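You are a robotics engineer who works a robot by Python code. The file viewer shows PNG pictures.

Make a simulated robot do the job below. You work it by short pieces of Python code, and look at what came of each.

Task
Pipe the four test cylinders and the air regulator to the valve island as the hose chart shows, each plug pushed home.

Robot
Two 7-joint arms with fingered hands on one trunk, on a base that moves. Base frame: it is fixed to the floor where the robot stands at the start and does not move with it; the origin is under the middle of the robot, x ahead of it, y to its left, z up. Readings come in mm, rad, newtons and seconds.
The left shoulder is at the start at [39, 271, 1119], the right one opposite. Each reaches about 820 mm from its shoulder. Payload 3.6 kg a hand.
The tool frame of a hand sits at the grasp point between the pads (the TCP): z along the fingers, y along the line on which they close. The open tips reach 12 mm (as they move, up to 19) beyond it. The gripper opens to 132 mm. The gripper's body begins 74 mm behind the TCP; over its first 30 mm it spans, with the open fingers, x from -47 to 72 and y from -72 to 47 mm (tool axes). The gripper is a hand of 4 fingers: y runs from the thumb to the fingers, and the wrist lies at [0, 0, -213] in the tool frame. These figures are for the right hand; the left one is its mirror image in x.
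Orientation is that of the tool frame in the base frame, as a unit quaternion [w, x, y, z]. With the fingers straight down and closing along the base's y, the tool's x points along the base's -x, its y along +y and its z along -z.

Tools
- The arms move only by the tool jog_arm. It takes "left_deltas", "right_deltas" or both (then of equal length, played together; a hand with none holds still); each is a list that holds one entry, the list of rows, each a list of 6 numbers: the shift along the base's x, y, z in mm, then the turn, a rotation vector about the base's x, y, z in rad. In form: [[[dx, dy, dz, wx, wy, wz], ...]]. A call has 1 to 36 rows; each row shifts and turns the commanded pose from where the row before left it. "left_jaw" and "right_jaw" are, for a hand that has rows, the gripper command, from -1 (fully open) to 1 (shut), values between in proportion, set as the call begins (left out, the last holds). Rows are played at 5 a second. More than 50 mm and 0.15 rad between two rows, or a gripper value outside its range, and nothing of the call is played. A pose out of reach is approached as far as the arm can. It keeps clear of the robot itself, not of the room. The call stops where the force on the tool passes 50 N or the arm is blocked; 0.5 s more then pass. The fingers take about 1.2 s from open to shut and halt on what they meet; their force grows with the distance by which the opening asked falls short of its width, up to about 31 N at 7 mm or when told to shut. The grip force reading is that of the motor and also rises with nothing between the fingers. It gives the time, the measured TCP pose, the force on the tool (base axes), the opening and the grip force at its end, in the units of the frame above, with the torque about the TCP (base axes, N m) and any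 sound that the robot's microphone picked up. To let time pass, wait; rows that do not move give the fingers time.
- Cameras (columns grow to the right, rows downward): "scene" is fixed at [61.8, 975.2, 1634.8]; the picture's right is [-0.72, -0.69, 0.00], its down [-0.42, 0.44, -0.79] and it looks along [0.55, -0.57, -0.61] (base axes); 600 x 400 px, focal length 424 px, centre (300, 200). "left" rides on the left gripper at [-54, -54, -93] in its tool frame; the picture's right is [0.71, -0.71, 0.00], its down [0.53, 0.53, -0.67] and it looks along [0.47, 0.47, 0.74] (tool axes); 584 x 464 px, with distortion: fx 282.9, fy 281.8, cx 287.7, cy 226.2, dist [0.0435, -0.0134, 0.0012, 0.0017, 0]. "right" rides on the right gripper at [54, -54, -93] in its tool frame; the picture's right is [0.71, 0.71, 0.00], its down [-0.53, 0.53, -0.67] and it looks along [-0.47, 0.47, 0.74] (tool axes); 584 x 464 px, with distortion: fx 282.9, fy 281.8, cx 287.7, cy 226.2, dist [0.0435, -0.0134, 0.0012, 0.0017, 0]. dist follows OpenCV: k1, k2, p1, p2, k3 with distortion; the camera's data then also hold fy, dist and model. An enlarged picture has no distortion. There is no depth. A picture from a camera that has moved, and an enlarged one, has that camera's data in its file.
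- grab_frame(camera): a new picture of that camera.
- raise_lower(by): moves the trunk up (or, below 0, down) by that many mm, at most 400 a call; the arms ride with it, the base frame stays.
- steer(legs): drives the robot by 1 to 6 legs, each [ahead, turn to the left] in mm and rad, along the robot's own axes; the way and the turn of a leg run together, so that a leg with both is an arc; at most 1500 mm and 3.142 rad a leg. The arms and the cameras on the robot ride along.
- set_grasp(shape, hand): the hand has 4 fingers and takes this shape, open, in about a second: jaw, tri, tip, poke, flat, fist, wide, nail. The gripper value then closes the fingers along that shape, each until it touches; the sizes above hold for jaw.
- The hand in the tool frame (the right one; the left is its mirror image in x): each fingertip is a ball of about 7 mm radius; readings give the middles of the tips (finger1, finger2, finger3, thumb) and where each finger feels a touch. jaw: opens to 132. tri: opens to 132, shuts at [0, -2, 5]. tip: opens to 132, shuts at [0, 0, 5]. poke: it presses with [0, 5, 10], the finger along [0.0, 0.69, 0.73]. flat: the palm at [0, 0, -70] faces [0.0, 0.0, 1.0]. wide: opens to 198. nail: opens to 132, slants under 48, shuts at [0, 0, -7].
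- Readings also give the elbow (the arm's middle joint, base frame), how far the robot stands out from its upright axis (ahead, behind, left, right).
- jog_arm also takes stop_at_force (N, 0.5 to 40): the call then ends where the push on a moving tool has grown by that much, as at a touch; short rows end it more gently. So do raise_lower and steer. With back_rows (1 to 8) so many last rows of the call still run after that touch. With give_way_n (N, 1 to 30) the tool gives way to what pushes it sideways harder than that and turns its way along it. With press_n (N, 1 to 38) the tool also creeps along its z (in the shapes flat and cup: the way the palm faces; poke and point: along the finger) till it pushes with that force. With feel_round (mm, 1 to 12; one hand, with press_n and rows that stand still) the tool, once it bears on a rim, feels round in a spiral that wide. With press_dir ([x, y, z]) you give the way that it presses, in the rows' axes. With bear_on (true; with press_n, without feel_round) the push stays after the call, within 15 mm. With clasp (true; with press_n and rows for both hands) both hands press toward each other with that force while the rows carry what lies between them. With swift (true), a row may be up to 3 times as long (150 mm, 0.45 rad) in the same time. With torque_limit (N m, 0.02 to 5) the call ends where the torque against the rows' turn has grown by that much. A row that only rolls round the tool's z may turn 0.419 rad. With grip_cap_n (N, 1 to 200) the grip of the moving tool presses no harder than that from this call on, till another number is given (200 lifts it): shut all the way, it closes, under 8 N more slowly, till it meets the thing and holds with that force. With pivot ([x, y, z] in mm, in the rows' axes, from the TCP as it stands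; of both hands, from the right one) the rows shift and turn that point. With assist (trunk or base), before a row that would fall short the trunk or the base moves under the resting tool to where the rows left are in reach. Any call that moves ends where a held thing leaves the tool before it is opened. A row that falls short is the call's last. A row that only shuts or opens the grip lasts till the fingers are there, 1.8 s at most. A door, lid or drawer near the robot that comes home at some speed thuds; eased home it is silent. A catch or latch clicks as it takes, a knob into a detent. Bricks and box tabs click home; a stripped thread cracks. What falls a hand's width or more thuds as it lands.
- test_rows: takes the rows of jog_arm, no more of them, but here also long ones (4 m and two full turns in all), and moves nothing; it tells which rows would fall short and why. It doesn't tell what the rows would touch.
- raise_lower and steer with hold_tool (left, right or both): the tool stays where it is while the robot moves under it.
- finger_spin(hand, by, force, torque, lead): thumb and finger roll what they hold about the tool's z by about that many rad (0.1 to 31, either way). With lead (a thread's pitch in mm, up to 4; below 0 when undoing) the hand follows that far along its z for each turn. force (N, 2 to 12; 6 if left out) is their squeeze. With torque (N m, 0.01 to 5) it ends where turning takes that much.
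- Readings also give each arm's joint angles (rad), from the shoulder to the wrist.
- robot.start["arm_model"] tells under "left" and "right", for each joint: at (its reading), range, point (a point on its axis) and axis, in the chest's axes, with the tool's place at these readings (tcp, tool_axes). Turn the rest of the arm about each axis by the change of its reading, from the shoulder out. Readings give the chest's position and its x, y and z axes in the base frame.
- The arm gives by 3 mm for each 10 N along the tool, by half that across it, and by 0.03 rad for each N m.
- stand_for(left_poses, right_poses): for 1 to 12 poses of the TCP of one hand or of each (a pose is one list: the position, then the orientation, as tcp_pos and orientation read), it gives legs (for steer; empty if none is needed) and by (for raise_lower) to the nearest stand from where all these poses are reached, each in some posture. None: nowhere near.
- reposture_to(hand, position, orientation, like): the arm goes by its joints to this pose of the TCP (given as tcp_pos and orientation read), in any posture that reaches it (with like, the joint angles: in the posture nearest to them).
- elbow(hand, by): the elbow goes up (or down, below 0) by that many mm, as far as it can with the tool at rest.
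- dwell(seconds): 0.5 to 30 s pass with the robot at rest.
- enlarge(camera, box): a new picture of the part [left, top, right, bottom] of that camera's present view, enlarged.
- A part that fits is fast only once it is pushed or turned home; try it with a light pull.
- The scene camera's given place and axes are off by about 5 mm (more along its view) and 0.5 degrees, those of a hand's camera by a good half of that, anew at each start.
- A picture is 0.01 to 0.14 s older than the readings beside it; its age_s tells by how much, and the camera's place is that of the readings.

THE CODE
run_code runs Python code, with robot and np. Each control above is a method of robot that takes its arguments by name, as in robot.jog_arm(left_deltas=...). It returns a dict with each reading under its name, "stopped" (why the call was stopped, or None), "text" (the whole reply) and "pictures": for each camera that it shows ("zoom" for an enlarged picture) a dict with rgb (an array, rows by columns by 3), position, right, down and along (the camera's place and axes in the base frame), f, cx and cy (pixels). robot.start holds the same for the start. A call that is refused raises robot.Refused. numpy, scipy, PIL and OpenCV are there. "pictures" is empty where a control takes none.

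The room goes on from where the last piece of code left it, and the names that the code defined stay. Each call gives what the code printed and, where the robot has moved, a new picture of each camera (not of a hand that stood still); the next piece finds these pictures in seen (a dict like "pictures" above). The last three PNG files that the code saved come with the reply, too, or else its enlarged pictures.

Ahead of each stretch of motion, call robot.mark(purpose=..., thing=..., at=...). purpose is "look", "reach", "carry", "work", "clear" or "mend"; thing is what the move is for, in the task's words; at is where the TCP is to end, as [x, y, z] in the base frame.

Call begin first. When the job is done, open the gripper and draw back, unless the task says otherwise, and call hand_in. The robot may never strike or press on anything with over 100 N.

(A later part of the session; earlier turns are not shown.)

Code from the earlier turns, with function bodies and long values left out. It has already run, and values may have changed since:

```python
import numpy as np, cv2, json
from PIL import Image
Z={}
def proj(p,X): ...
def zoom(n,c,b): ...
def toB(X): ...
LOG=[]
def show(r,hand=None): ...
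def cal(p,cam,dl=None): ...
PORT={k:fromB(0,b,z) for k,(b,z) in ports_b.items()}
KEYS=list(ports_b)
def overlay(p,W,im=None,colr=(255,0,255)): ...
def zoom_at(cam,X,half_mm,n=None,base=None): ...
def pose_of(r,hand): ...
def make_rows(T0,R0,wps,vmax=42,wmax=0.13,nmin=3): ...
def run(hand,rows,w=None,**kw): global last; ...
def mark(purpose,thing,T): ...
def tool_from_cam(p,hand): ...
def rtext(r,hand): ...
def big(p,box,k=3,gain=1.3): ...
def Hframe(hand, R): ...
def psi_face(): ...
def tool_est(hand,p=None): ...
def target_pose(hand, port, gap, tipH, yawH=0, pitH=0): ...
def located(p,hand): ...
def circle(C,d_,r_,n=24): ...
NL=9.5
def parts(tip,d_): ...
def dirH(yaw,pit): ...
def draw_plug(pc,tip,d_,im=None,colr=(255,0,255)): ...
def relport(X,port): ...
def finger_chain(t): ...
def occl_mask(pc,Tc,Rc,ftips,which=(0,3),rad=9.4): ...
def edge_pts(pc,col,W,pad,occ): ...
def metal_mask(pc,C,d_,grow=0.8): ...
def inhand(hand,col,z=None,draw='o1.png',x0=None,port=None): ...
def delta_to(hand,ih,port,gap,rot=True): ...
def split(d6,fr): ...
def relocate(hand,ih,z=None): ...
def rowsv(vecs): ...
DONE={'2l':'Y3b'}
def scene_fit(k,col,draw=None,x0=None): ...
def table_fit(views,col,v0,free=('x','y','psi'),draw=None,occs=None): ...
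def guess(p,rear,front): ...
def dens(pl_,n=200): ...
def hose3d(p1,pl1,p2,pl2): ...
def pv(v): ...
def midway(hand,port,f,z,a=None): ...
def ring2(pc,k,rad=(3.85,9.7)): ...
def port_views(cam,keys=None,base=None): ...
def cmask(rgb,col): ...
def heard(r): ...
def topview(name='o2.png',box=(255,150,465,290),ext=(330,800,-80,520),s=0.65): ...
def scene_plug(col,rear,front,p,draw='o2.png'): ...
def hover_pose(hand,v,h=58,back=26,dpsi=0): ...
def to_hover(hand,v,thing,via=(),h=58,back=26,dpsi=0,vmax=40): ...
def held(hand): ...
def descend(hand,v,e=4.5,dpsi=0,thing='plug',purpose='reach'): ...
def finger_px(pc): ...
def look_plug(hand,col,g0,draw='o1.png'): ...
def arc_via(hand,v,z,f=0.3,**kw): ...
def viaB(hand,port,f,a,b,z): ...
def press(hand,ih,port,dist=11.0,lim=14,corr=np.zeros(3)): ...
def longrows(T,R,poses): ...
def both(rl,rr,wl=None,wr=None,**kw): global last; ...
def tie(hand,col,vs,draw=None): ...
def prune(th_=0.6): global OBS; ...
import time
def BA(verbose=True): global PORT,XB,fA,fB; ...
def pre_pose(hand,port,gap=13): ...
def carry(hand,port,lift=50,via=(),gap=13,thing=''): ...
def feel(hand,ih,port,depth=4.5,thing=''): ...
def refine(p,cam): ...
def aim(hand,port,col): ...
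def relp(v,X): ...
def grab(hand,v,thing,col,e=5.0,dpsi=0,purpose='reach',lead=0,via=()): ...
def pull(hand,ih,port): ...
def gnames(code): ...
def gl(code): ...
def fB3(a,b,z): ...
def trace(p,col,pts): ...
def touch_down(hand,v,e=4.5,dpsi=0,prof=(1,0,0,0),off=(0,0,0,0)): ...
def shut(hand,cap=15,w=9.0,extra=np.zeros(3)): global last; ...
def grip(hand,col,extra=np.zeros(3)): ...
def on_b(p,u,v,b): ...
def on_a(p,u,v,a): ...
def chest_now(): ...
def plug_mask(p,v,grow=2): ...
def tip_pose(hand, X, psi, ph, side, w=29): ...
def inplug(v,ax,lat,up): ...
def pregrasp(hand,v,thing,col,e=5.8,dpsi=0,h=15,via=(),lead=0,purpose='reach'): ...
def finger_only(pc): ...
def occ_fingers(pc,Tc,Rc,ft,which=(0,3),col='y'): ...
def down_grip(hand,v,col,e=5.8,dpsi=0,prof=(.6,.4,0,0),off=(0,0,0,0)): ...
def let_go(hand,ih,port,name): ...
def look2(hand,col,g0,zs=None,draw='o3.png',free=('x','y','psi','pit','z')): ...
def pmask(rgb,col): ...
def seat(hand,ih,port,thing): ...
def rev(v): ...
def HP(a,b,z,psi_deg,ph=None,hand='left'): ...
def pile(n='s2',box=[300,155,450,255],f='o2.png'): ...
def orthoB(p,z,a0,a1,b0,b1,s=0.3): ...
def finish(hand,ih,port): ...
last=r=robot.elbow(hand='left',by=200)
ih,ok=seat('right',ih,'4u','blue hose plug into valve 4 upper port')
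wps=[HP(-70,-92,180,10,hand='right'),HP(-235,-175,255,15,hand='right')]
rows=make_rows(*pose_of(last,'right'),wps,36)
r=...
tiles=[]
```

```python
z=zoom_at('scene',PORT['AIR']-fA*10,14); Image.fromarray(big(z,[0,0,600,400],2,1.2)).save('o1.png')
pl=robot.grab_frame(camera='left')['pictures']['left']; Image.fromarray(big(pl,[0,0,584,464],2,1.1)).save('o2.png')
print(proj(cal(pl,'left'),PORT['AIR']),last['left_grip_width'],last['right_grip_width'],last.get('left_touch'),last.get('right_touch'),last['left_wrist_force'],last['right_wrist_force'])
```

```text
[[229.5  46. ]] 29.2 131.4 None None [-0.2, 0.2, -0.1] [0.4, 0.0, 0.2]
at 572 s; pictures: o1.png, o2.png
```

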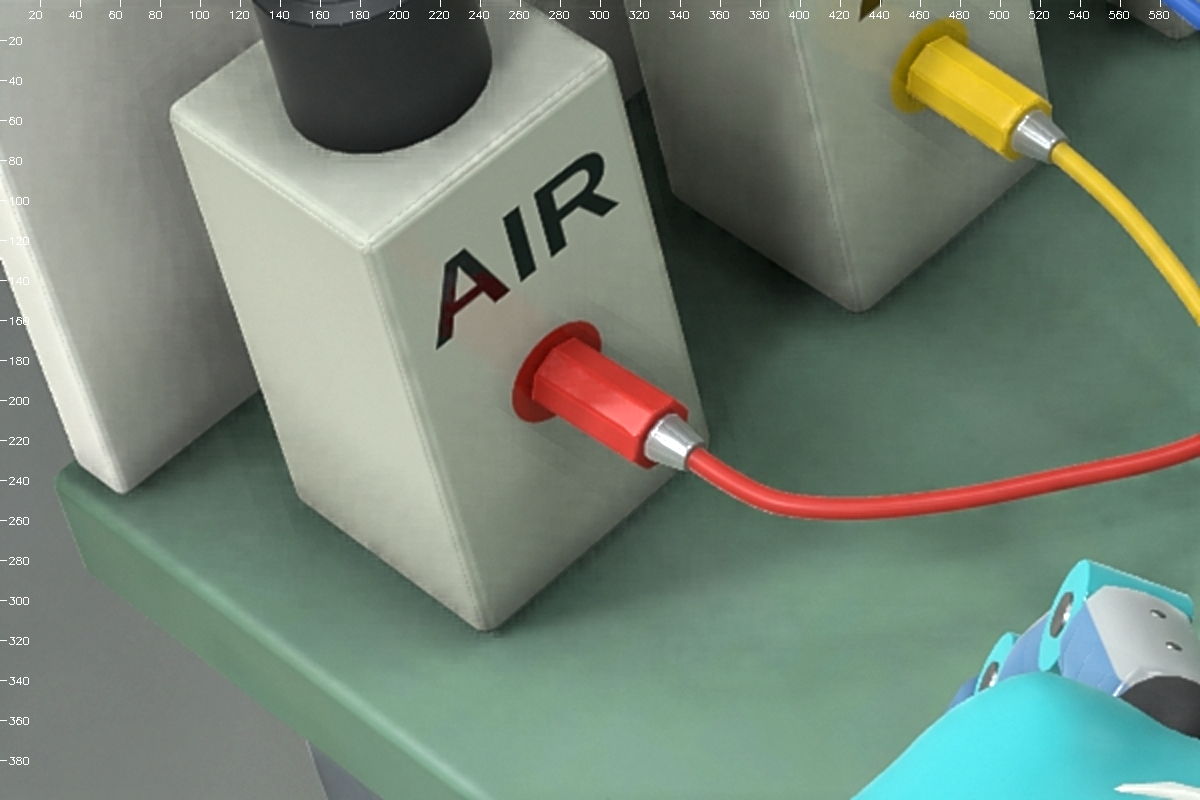

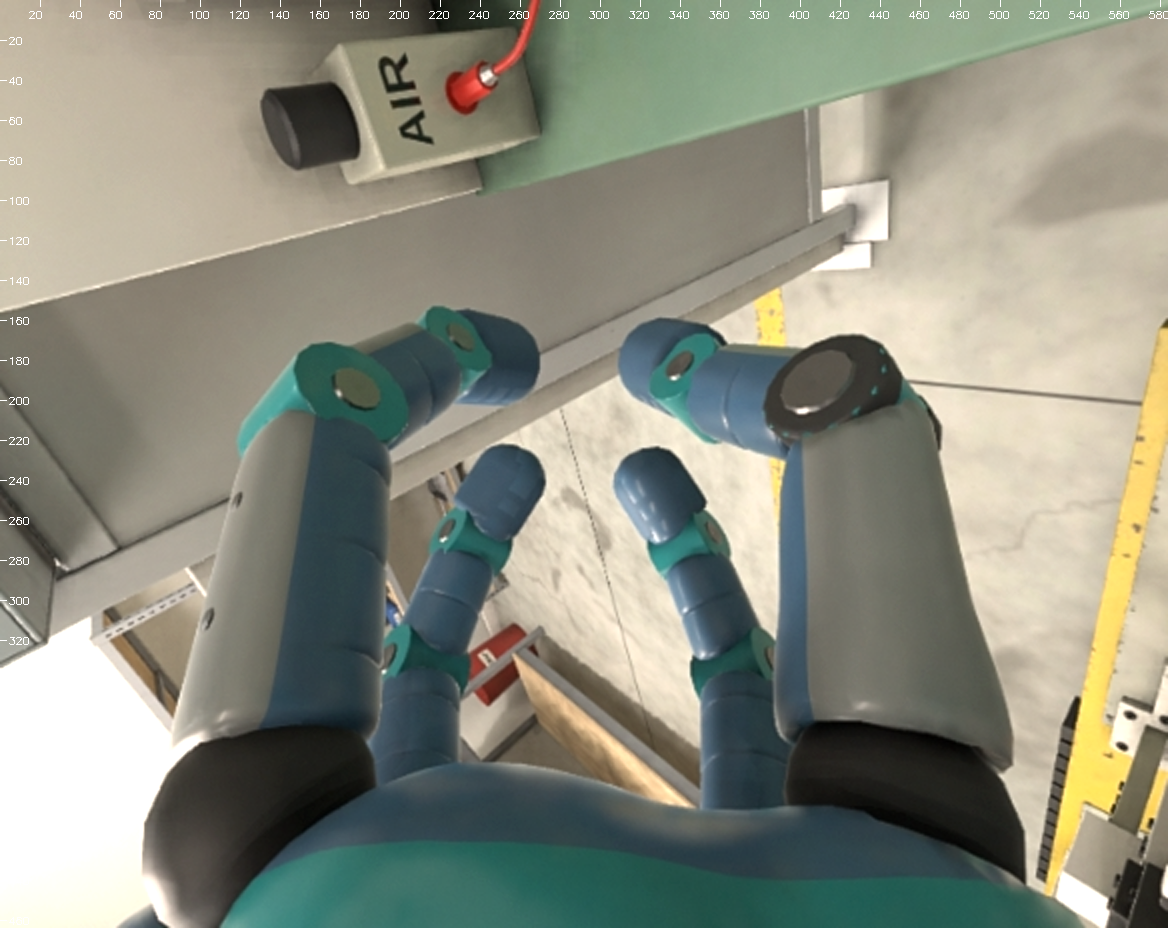

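```python
zl=zoom_at('left',PORT['AIR']-fA*12,22); pcl=cal(zl,'left')
zs=cal(zoom_at('scene',PORT['AIR']-fA*12,22),'scene')
# ferrule rear end + ring centre in both views, drawn for comparison
ims=[]
for z in (zs,pcl):
    im=draw_plug(z,PORT['AIR']+fA*NL,fA); overlay(z,circle(PORT['AIR'],fA,11),im,(0,255,255))
    c=proj(z,PORT['AIR']-fA*12)[0]; s=z['f']/np.linalg.norm(PORT['AIR']-z['position'])*24
    x0,x1,y0,y1=[int(t) for t in (max(c[0]-s,0),c[0]+s,max(c[1]-s,0),c[1]+s)]
    ims.append(cv2.resize(im[y0:y1,x0:x1],(600,600),interpolation=cv2.INTER_CUBIC))
Image.fromarray(np.hstack(ims)).save('o1.png')
for L in LOG:
    t=L.get('text','')
    if 'heard' in t: print(L.get('time'),[l for l in t.split('\n') if 'heard' in l or l.startswith('time')])
```

```text
None ['time_s: 29.2', 'heard: snap']
None ['time_s: 57.2', 'heard: snap']
None ['time_s: 106.5', 'heard: snap']
None ['time_s: 127.9', 'heard: snap']
None ['time_s: 150.0', 'heard: snap']
None ['time_s: 174.6', 'heard: snap']
None ['time_s: 194.6', 'heard: snap']
None ['time_s: 228.0', 'heard: snap']
None ['time_s: 249.8', 'heard: snap']
None ['time_s: 292.6', 'heard: snap']
None ['time_s: 317.8', 'heard: snap']
None ['time_s: 340.0', 'heard: snap']
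None ['time_s: 418.7', 'heard: snap']
None ['time_s: 450.3', 'heard: snap']
None ['time_s: 487.8', 'heard: snap']
None ['time_s: 512.0', 'heard: snap']
None ['time_s: 540.0', 'heard: snap']
None ['time_s: 565.6', 'heard: snap']
at 572 s; pictures: o1.png
```

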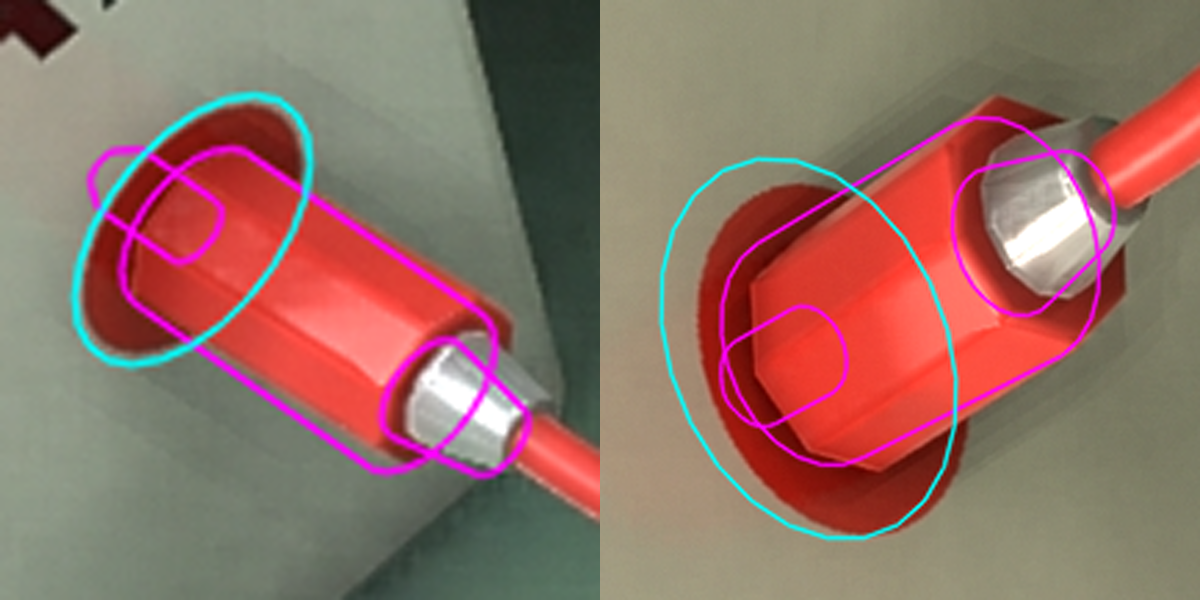

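```python
mark('clear','hands clear of the finished piping',pose_of(last,'left')[0])
r=run('left',[[0.0]*6],w=132); print(r['stopped'],r['left_grip_width'],r.get('left_touch'),heard(r))
zoom('f5','scene',[125,110,385,330]); Image.fromarray(big(Z['f5'],[0,0,600,400],2,1.1)).save('o1.png')
```

```text
None 130.1 None []
at 574 s; pictures: scene, left, o1.png
```

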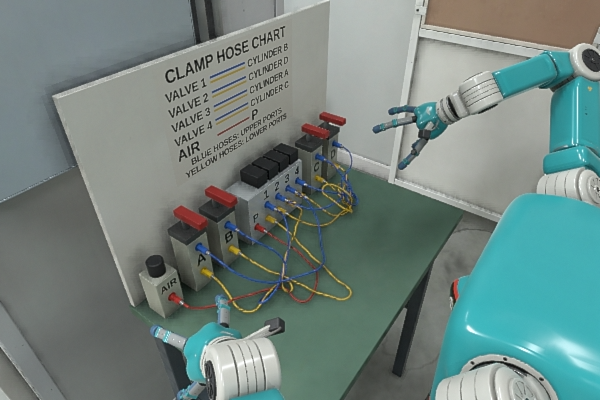

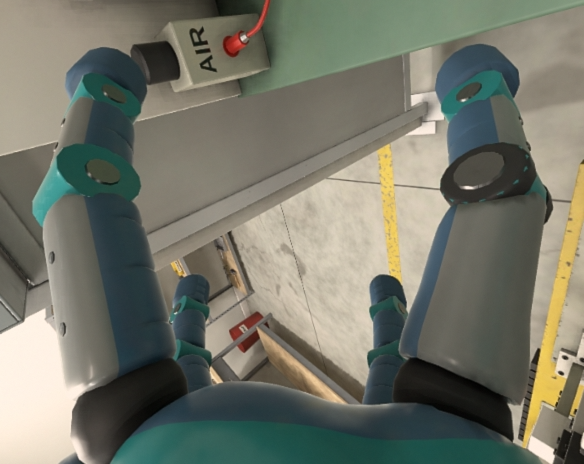

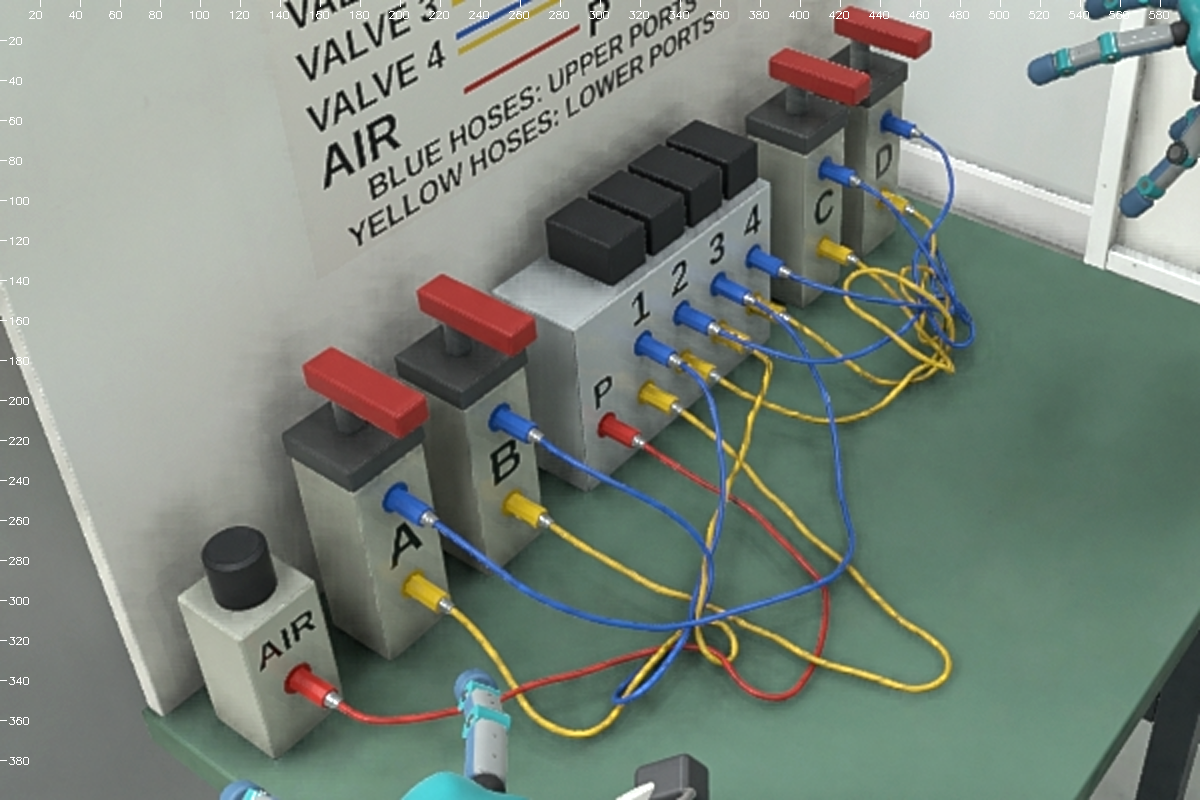

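Request:
hand_in()

```text
Handed in.
```

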